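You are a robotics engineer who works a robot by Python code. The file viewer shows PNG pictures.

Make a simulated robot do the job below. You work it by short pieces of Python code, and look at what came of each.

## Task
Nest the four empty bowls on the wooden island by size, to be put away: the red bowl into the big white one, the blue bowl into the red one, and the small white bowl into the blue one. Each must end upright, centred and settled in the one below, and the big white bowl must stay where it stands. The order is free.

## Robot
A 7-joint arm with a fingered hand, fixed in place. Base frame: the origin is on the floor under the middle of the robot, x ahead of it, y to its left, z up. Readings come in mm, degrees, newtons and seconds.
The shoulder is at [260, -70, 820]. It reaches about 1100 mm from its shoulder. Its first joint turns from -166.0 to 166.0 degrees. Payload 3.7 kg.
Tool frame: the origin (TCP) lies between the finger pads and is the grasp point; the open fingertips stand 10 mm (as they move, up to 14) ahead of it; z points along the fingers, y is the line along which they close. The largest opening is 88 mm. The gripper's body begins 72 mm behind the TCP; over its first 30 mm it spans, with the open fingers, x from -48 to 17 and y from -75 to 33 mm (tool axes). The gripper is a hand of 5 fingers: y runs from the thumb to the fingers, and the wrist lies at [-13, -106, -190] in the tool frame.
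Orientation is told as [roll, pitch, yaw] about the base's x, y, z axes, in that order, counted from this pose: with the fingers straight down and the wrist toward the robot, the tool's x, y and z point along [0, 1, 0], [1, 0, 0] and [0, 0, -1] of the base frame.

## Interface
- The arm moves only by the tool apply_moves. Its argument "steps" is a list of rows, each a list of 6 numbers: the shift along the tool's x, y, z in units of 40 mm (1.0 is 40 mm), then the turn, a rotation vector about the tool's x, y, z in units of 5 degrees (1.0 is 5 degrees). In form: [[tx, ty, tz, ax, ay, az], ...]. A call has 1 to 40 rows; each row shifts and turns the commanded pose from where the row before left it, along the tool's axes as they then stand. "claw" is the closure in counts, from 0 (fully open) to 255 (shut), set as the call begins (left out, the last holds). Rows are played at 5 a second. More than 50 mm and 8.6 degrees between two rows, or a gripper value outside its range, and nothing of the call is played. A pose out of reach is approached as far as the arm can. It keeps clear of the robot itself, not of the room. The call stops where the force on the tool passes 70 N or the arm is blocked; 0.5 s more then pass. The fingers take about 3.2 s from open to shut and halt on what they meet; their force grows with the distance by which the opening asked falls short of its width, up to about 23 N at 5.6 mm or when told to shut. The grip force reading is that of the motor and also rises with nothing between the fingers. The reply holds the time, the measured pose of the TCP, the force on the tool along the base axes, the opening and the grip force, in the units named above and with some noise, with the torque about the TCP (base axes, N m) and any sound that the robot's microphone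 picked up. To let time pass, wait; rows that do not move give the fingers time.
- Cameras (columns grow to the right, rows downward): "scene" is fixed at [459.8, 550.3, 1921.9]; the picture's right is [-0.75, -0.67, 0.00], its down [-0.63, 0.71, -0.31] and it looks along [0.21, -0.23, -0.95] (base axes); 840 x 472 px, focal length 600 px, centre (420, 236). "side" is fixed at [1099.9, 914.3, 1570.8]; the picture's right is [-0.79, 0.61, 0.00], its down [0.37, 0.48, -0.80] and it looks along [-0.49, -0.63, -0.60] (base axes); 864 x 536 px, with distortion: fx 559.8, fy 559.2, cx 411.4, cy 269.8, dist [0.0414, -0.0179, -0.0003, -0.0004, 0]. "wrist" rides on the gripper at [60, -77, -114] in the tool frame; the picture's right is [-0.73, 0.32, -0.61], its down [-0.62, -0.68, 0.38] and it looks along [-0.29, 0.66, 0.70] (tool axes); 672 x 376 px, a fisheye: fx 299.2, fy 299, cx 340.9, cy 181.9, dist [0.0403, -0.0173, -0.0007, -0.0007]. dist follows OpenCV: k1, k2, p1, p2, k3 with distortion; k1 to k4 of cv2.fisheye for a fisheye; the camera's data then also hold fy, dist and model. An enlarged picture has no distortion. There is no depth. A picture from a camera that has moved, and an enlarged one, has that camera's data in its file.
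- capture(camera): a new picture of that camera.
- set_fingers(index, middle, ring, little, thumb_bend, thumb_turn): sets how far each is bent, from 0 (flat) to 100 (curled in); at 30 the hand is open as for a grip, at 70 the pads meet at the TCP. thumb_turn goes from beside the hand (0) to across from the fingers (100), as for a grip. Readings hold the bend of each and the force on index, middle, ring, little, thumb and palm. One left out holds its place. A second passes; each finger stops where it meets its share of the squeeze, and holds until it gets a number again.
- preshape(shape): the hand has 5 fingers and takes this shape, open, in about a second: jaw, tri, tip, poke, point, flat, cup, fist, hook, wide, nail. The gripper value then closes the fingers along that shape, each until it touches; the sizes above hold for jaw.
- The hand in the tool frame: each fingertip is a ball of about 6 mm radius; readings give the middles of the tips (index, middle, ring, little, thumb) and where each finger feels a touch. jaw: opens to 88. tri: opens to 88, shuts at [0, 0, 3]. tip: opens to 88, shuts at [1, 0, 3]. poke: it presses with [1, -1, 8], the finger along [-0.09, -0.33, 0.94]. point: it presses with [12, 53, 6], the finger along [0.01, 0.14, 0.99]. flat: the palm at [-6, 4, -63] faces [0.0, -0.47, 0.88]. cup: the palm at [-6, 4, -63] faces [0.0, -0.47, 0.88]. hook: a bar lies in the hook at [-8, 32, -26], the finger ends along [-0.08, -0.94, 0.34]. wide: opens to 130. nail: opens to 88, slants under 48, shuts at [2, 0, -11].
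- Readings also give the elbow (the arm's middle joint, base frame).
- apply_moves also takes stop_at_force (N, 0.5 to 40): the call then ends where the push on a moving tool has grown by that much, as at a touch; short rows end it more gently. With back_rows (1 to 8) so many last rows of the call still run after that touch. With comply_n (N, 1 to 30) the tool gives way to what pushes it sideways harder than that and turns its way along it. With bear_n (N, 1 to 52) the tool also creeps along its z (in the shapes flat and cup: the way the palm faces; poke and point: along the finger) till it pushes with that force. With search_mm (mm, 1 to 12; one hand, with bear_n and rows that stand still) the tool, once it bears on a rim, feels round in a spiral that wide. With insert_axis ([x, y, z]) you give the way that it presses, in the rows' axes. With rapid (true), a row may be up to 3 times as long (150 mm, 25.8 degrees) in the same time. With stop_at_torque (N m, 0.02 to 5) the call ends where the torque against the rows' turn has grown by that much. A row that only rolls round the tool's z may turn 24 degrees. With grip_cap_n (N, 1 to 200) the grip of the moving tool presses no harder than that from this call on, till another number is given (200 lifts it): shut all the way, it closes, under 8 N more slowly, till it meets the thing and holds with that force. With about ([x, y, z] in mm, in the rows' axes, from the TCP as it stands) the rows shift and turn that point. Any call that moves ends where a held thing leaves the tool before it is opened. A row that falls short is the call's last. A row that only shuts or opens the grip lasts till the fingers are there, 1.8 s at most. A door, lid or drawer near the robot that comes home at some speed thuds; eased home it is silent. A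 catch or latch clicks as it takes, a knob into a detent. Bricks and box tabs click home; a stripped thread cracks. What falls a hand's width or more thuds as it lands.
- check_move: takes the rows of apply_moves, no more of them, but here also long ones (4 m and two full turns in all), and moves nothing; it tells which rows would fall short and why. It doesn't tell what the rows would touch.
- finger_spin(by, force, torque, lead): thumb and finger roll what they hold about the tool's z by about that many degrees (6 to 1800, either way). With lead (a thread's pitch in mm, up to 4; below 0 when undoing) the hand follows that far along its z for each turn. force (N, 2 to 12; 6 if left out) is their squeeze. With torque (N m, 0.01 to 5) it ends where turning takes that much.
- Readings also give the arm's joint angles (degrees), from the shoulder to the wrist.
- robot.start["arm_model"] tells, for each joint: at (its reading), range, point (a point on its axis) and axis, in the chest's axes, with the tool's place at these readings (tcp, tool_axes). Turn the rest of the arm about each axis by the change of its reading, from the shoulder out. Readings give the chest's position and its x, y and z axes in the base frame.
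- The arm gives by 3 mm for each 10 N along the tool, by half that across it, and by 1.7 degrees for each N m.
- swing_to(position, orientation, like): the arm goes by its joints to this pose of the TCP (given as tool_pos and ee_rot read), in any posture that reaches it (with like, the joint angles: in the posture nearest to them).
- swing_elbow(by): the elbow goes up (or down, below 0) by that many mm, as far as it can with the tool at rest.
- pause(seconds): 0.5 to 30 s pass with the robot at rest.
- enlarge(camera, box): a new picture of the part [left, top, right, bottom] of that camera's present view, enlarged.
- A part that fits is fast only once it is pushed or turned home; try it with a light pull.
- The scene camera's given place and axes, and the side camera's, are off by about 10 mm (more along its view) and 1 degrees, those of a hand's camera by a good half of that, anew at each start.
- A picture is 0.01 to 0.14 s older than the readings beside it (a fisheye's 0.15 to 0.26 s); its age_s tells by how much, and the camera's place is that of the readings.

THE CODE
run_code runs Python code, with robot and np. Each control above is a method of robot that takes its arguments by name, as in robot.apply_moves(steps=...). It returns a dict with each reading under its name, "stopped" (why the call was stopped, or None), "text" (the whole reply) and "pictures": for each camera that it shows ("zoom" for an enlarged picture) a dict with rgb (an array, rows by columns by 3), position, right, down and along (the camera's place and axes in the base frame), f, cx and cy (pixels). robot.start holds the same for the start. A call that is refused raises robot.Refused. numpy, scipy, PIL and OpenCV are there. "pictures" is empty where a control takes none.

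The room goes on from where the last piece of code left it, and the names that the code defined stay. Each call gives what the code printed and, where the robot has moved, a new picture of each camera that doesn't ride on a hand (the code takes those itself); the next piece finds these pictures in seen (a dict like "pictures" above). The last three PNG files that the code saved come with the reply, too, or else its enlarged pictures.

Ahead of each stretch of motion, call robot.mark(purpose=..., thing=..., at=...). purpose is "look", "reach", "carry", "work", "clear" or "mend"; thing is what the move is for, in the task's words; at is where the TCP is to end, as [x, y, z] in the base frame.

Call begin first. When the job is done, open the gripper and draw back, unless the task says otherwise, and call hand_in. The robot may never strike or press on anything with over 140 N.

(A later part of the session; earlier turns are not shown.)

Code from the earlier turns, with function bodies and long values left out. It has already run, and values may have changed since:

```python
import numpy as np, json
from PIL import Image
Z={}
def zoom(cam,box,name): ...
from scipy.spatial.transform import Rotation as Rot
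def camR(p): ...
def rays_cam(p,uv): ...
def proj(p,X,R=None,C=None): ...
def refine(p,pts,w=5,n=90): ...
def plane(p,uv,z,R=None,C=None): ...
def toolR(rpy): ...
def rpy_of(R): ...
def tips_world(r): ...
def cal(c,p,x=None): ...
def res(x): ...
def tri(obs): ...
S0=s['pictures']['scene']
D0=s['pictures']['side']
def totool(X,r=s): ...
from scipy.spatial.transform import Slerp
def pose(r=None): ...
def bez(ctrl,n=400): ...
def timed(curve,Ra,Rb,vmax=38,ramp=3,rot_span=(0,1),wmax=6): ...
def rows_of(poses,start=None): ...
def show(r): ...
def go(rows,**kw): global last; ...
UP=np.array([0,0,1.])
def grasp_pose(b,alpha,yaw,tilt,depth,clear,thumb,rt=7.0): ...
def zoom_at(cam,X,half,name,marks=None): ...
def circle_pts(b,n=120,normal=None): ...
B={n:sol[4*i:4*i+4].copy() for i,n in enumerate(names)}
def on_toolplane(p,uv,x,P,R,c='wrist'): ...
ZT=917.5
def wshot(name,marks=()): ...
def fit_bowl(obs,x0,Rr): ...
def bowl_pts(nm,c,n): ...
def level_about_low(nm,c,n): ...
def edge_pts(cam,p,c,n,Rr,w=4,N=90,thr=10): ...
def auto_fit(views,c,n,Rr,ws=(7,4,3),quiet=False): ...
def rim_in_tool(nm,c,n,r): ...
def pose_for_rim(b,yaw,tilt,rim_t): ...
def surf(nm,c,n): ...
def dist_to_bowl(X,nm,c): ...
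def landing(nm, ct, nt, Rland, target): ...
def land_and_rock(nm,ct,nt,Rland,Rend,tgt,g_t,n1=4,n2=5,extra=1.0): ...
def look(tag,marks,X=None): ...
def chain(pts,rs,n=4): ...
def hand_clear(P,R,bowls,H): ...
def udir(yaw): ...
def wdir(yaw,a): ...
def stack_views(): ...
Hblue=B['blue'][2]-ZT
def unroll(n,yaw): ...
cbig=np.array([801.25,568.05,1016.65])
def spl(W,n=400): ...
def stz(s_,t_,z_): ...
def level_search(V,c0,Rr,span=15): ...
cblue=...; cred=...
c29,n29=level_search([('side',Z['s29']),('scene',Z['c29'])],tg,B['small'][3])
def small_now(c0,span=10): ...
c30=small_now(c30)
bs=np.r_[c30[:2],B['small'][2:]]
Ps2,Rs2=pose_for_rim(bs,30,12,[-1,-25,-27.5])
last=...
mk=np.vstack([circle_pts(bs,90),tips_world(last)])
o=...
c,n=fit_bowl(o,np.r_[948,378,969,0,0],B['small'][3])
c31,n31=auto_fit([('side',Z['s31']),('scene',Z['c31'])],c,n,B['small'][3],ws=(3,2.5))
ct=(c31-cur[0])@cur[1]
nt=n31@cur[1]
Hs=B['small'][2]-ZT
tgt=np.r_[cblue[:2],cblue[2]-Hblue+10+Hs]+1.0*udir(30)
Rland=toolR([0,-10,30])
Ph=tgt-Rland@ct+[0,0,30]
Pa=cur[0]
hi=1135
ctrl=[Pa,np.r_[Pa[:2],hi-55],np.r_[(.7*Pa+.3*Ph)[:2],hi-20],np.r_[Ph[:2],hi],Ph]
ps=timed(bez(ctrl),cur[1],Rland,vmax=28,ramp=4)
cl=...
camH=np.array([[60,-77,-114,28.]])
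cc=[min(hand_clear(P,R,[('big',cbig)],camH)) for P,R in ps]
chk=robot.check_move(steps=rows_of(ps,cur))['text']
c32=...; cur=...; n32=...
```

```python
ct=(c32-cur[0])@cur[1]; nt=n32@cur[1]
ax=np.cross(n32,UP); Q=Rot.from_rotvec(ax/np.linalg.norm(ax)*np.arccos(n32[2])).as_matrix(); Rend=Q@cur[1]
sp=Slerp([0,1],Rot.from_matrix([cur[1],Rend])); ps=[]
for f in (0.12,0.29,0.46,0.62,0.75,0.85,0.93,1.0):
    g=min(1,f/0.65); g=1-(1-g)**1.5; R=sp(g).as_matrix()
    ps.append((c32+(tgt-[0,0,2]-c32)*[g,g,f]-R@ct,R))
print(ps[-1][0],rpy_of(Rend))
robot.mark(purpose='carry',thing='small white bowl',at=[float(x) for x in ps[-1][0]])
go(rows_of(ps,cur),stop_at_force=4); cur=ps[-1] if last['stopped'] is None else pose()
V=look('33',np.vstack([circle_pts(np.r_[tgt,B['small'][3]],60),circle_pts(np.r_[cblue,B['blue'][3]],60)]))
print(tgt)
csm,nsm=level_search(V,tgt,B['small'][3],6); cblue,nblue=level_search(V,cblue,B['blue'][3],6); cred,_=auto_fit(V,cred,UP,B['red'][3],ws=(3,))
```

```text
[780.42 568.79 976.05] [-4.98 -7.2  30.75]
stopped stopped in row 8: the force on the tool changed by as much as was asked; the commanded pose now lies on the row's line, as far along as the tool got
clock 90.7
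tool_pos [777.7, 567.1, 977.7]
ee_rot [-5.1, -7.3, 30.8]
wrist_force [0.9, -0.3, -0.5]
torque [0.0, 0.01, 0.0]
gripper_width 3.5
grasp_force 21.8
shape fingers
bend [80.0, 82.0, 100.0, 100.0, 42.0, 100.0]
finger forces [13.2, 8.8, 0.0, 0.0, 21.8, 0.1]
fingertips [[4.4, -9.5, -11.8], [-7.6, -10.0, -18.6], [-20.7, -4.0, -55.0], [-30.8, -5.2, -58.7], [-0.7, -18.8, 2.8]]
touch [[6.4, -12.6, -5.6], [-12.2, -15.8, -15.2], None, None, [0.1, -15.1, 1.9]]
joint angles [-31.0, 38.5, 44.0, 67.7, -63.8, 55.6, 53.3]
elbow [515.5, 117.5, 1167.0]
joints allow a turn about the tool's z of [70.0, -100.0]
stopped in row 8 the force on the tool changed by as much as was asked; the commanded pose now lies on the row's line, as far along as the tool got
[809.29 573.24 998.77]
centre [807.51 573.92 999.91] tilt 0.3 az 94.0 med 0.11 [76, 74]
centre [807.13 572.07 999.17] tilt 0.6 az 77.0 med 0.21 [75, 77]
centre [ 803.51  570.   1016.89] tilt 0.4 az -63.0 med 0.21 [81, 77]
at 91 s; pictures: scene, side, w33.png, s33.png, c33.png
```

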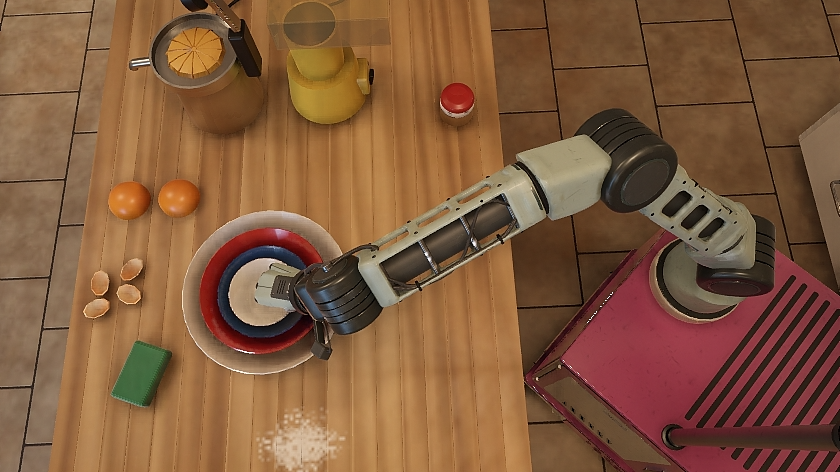

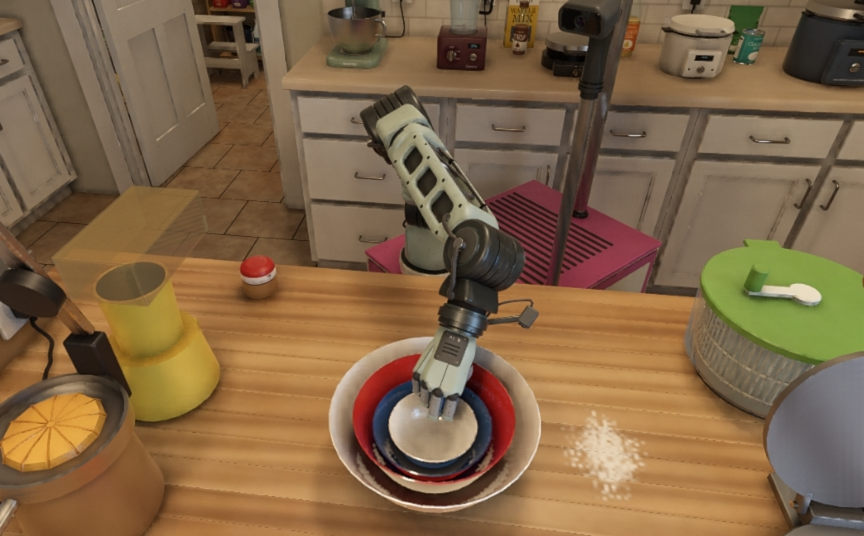

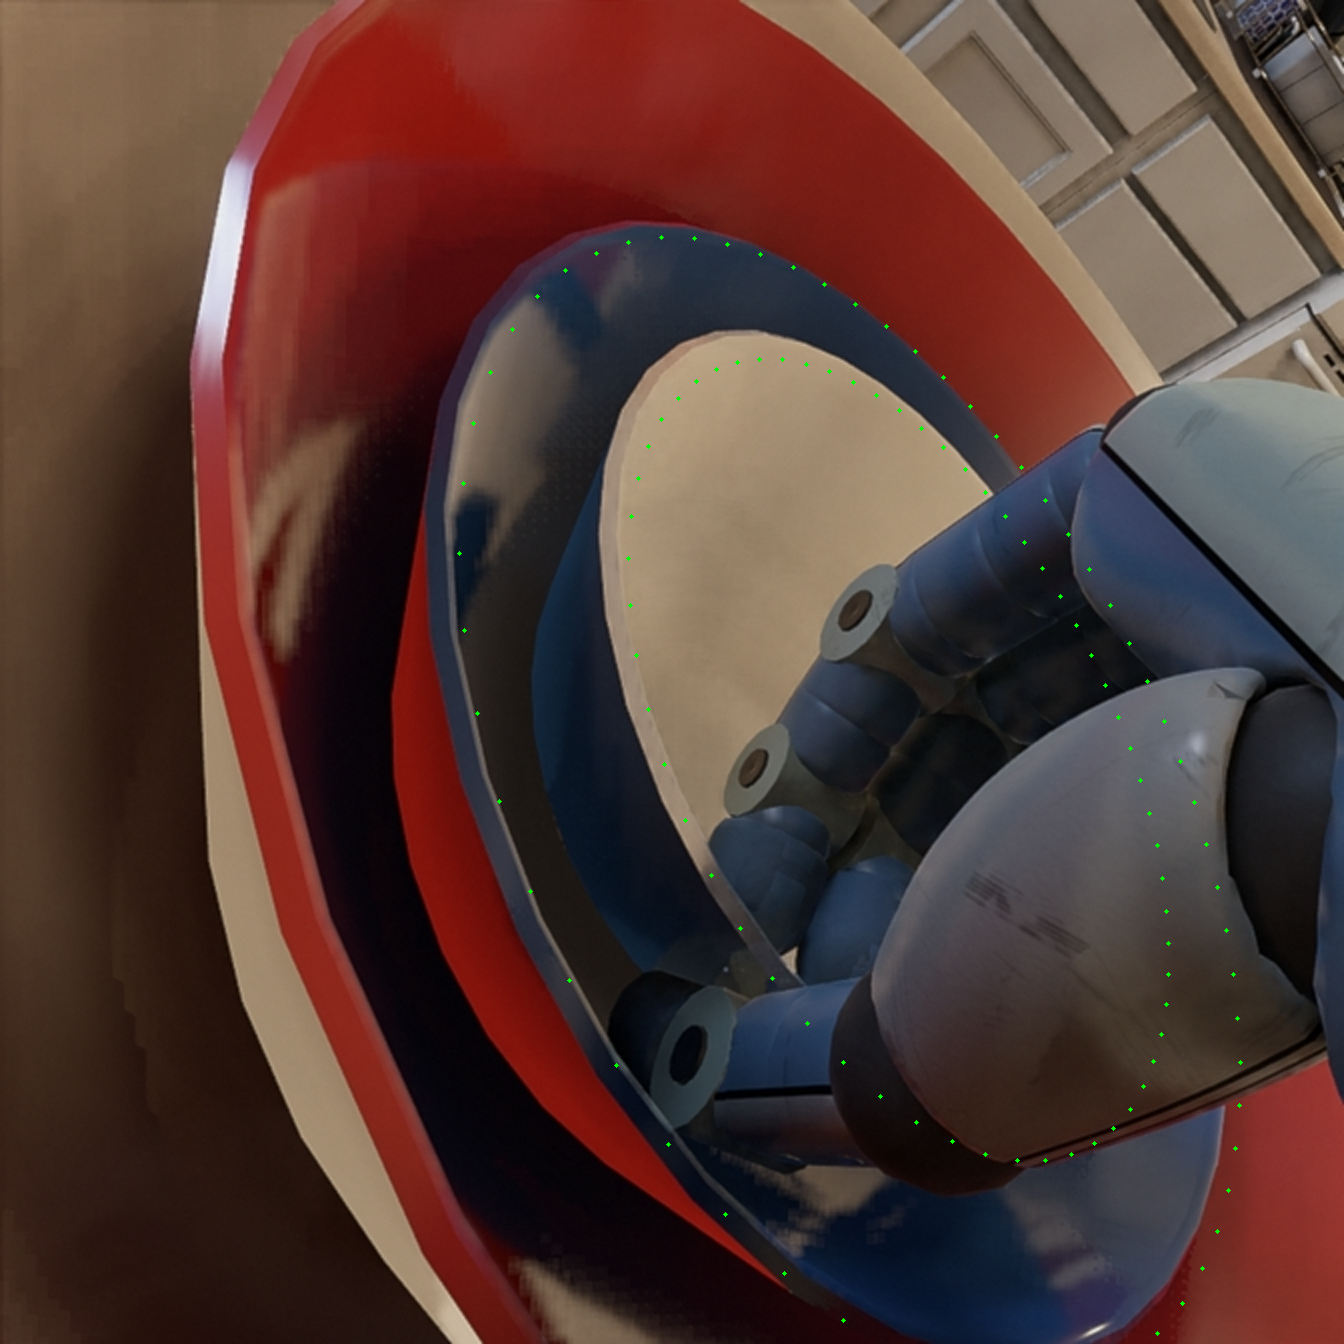

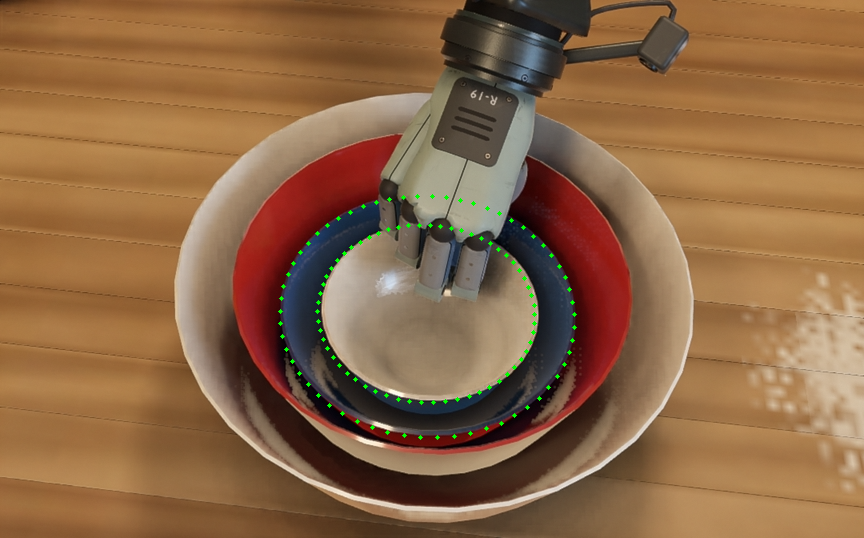

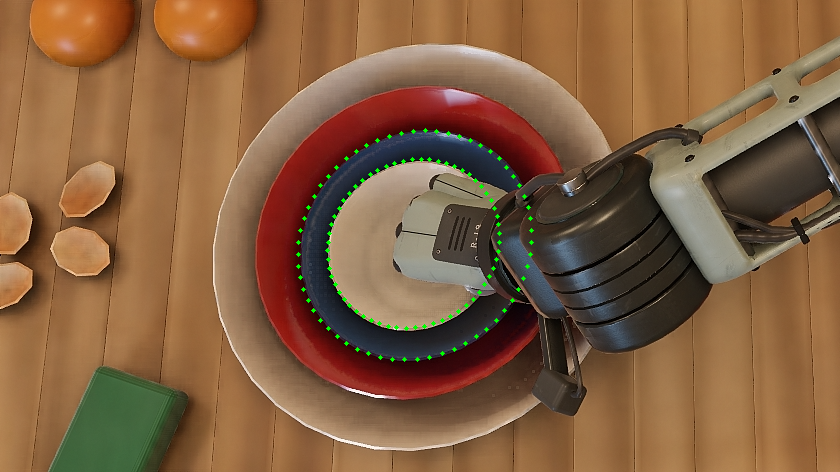

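```python
dl=np.array([-3.8,-3.2,0])
ps=[(cur[0]+dl*f,cur[1]) for f in (0.3,0.7,1)]
robot.mark(purpose='carry',thing='small white bowl',at=[float(x) for x in ps[-1][0]])
go(rows_of(ps,cur),stop_at_force=6); cur=ps[-1]
V=stack_views()
csm,nsm=level_search(V,csm+dl,B['small'][3],5); cblue,nblue=level_search(V,cblue+dl,B['blue'][3],5); cred,_=level_search(V,cred,B['red'][3],4)
if np.linalg.norm((cblue-cred)[:2])<3.5 and np.linalg.norm((csm-cblue)[:2])<3.5:
    robot.mark(purpose='clear',thing='small white bowl',at=last['tool_pos'])
    last=robot.set_fingers(index=64,middle=64); show(last)
    V=look('34',np.vstack([circle_pts(np.r_[csm,B['small'][3]],60),circle_pts(np.r_[cblue,B['blue'][3]],60)]))
    csm,nsm=level_search(V,csm,B['small'][3],12); cblue,nblue=level_search(V,cblue,B['blue'][3],8); cred,_=level_search(V,cred,B['red'][3],4)
```

```text
stopped None
clock 91.5
tool_pos [776.1, 564.6, 978.5]
ee_rot [-5.1, -7.3, 30.8]
wrist_force [0.5, -0.1, -0.6]
torque [-0.02, 0.04, 0.02]
gripper_width 3.4
grasp_force 23.2
shape fingers
bend [80.0, 82.0, 100.0, 100.0, 42.0, 100.0]
finger forces [13.8, 8.6, 0.0, 0.1, 22.8, 0.0]
fingertips [[4.4, -9.5, -11.8], [-7.6, -10.0, -18.6], [-20.7, -4.0, -55.0], [-30.8, -5.2, -58.7], [-0.7, -18.8, 2.8]]
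touch [[7.1, -13.8, -5.9], [-11.6, -15.5, -15.1], None, None, [-0.3, -14.7, 1.7]]
joint angles [-30.8, 38.0, 44.0, 68.6, -63.8, 55.3, 53.8]
elbow [510.4, 115.6, 1169.5]
joints allow a turn about the tool's z of [80.0, -100.0]
centre [804.85 571.46 999.71] tilt 0.3 az 148.0 med 0.12 [78, 74]
centre [804.23 570.78 999.22] tilt 0.6 az 76.0 med 0.18 [77, 78]
centre [ 803.47  570.01 1016.94] tilt 0.4 az -71.0 med 0.24 [80, 76]
stopped None
clock 92.8
tool_pos [774.2, 564.8, 978.6]
ee_rot [-5.1, -7.4, 30.8]
wrist_force [-0.1, -0.9, 0.0]
mean force [0.22, 0.07, -0.18]
torque [0.0, -0.03, -0.05]
gripper_width 14.2
grasp_force 0.1
shape fingers
bend [68.0, 66.0, 100.0, 100.0, 60.0, 100.0]
finger forces [0.0, 0.1, 0.1, 0.0, 0.0, 0.1]
fingertips [[5.2, 9.6, 1.5], [-9.2, 12.4, 2.1], [-20.7, -4.0, -55.0], [-30.8, -5.2, -58.7], [-1.1, -19.5, 3.1]]
joint angles [-30.7, 37.8, 44.0, 68.9, -63.8, 55.2, 54.0]
elbow [511.0, 113.9, 1171.3]
centre [808.63 573.02 999.9 ] tilt 0.4 az 105.0 med 0.12 [78, 78]
centre [804.4  570.88 999.29] tilt 0.6 az 75.0 med 0.18 [78, 76]
centre [ 803.55  570.05 1017.02] tilt 0.4 az -63.0 med 0.24 [78, 77]
at 93 s; pictures: scene, side, w34.png, s34.png, c34.png
```

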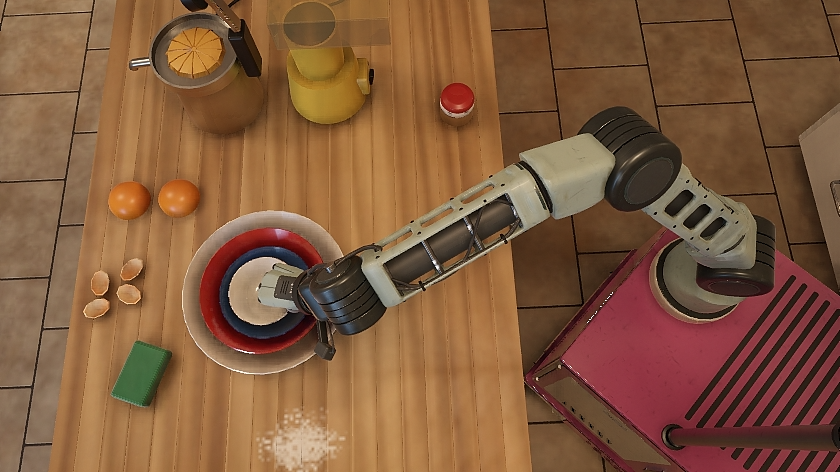

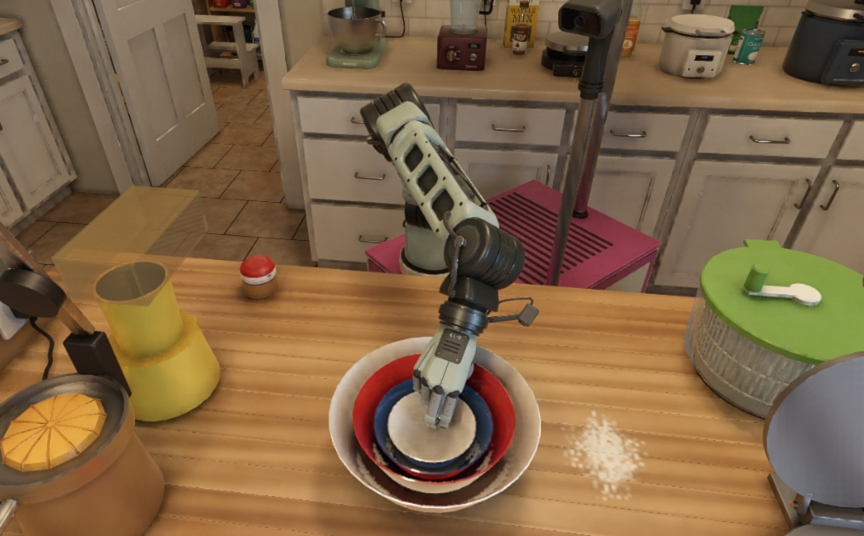

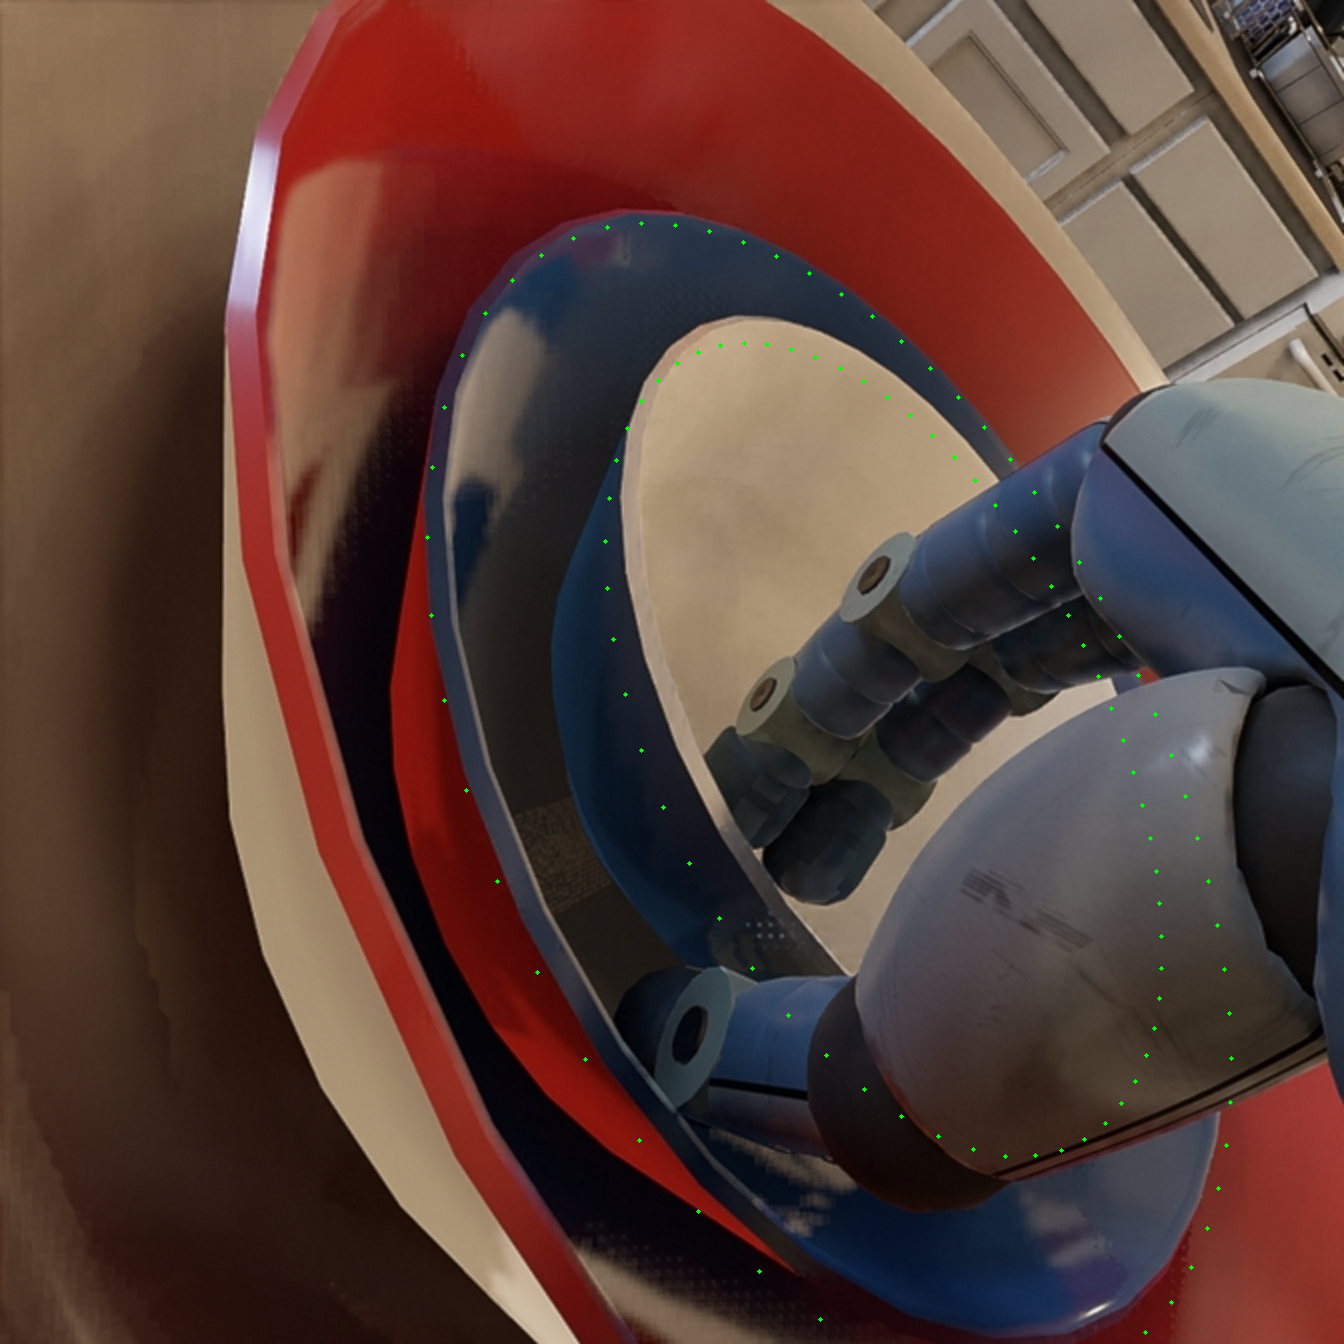

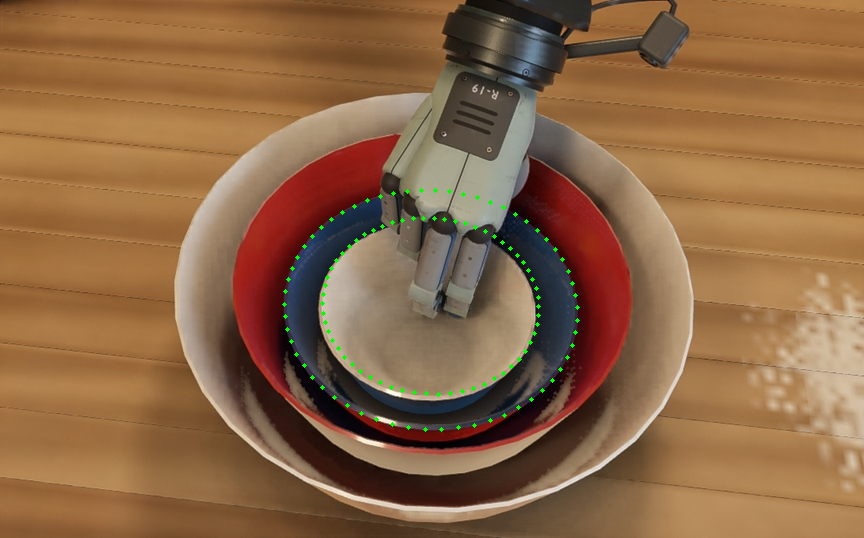

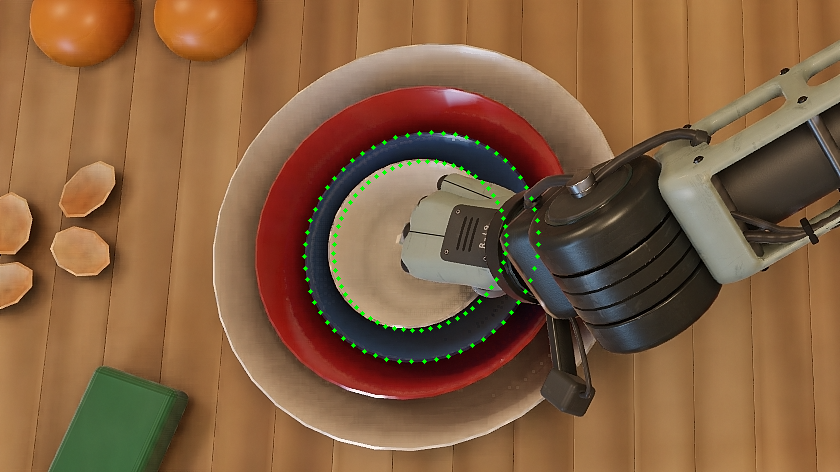

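```python
cur=pose(); tip=tips_world(last)[4]
azt=np.degrees(np.arctan2(*(cblue+[-1,3,0]-tip)[[1,0]])); print(azt)
Pa=cur[0]; dd=-wdir(azt,24.5); Pout=Pa+dd*30
Pup=Pout+dd*14+[-5,-3,26]
c_=np.vstack([bez([Pa,Pout],60)[:-1],bez([Pout,Pout+dd*14,Pup],100)])
ps=timed(c_,cur[1],cur[1],vmax=15,ramp=2)
robot.mark(purpose='clear',thing='small white bowl',at=[float(x) for x in Pup])
go(rows_of(ps,cur)); cur=ps[-1]
if last['stopped'] is None and max(last['finger forces'])<0.8:
    Pend=Pup-udir(45)*170+[0,0,115]
    robot.mark(purpose='clear',thing='nested bowls',at=[float(x) for x in Pend])
    ps=timed(bez([Pup,Pup+[-15,-15,70],Pend]),cur[1],toolR([0,-7,31]),vmax=20,ramp=3)
    go(rows_of(ps,cur),claw=0); cur=ps[-1]
V=stack_views()
csm,nsm=level_search(V,csm,B['small'][3],8); cblue,nblue=level_search(V,cblue,B['blue'][3],6); cred,nred=level_search(V,cred,B['red'][3],4); cb2,_=auto_fit(V,cbig,UP,B['big'][3],ws=(3,))
print('offsets',[round(float(np.linalg.norm((a-b)[:2])),1) for a,b in ((csm,cblue),(cblue,cred),(cred,cb2),(cb2,B['big'][:3]))])
print('foot heights',[round(float(c[2]-B[n][2]),1) for n,c in (('red',cred),('blue',cblue),('small',csm))])
for cam,p in V: Image.fromarray(p['rgb']).save('final_'+cam+'.png')
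```

```text
24.031558465081154
stopped None
clock 94.5
tool_pos [753.6, 553.2, 1043.3]
ee_rot [-5.1, -7.4, 30.8]
wrist_force [0.4, 0.6, -1.1]
torque [0.0, 0.01, -0.02]
gripper_width 16.5
grasp_force 0.1
shape fingers
bend [64.0, 65.0, 100.0, 100.0, 60.0, 100.0]
finger forces [0.0, 0.1, 0.0, 0.0, 0.0, 0.0]
fingertips [[4.8, 12.4, 2.8], [-8.4, 11.7, 3.3], [-20.7, -4.0, -55.0], [-30.8, -5.2, -58.7], [-1.1, -19.5, 3.1]]
joint angles [-31.0, 34.3, 45.4, 65.4, -59.6, 60.2, 49.3]
elbow [488.6, 103.8, 1189.1]
joints allow a turn about the tool's z of [70.0, -100.0]
stopped None
clock 98.3
tool_pos [634.4, 433.1, 1159.8]
ee_rot [0.1, -6.9, 31.0]
wrist_force [0.3, 0.6, 0.6]
torque [0.0, 0.0, 0.03]
gripper_width 85.0
grasp_force 0.1
shape tri
bend [31.0, 30.0, 95.0, 96.0, 33.0, 98.0]
finger forces [0.0, 0.0, 0.1, 0.0, 0.1, 0.0]
fingertips [[6.8, 49.1, 2.1], [-6.8, 50.1, 2.4], [-21.1, -5.9, -45.3], [-30.0, -6.6, -52.1], [-0.4, -51.8, 1.1]]
joint angles [-10.7, 9.9, 55.7, 81.6, -35.9, 57.5, 42.2]
elbow [353.9, -20.0, 1275.2]
joints allow a turn about the tool's z of [80.0, -130.0]
centre [808.55 572.91 999.65] tilt 0.3 az 143.0 med 0.15 [90, 90]
centre [804.27 570.88 999.16] tilt 0.6 az 94.0 med 0.16 [89, 82]
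centre [ 803.68  570.11 1017.06] tilt 0.3 az -89.0 med 0.22 [83, 85]
centre [ 801.22  568.19 1016.63] tilt 0.1 az -174.0 med 0.17 [90, 90]
offsets [4.7, 1.0, 3.1, 0.3]
foot heights [11.2, 21.3, 32.0]
at 98 s; pictures: scene, side, final_side.png, final_scene.png
```

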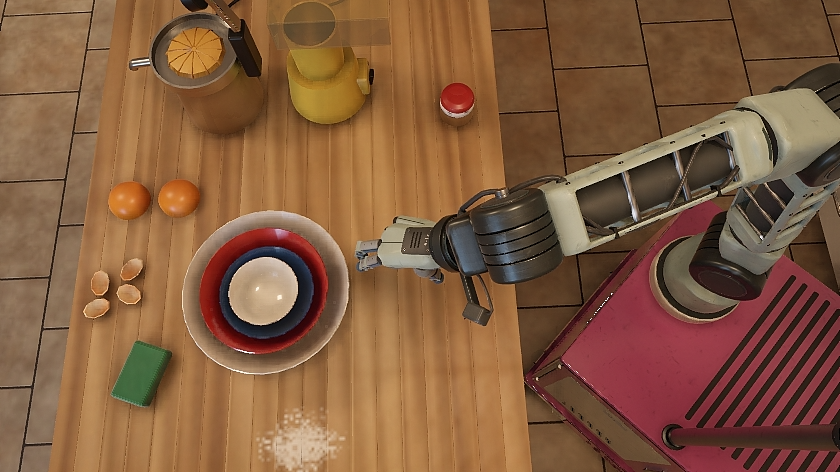

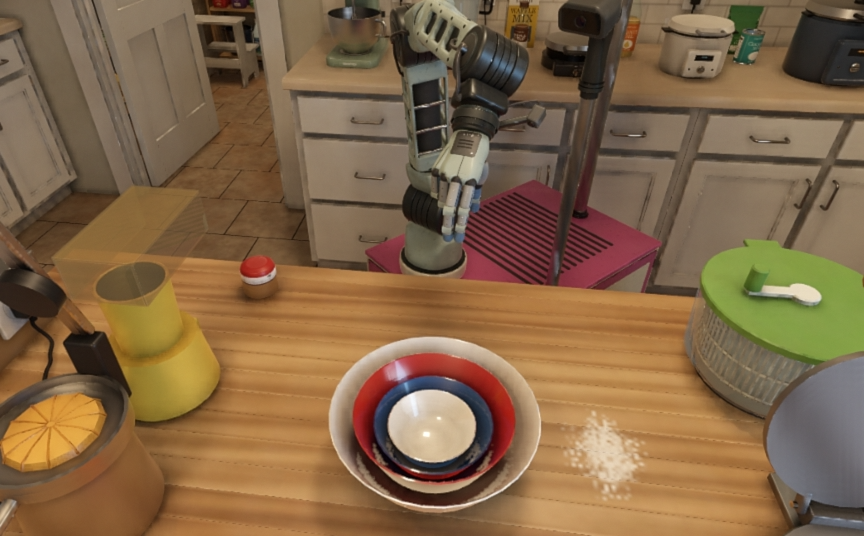

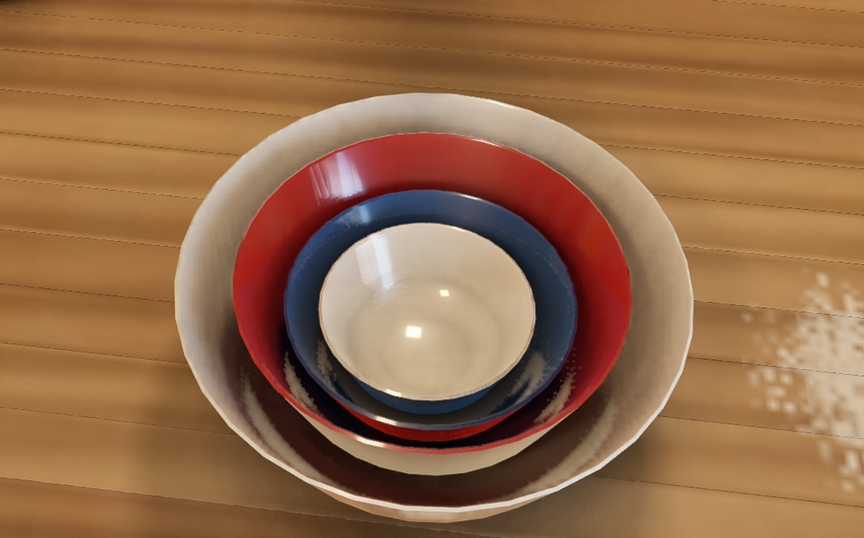

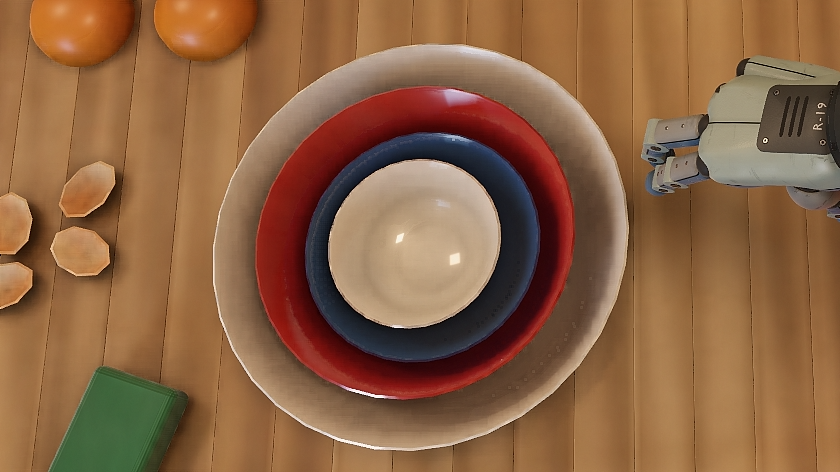

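Request:
hand_in()

```text
Handed in.
```

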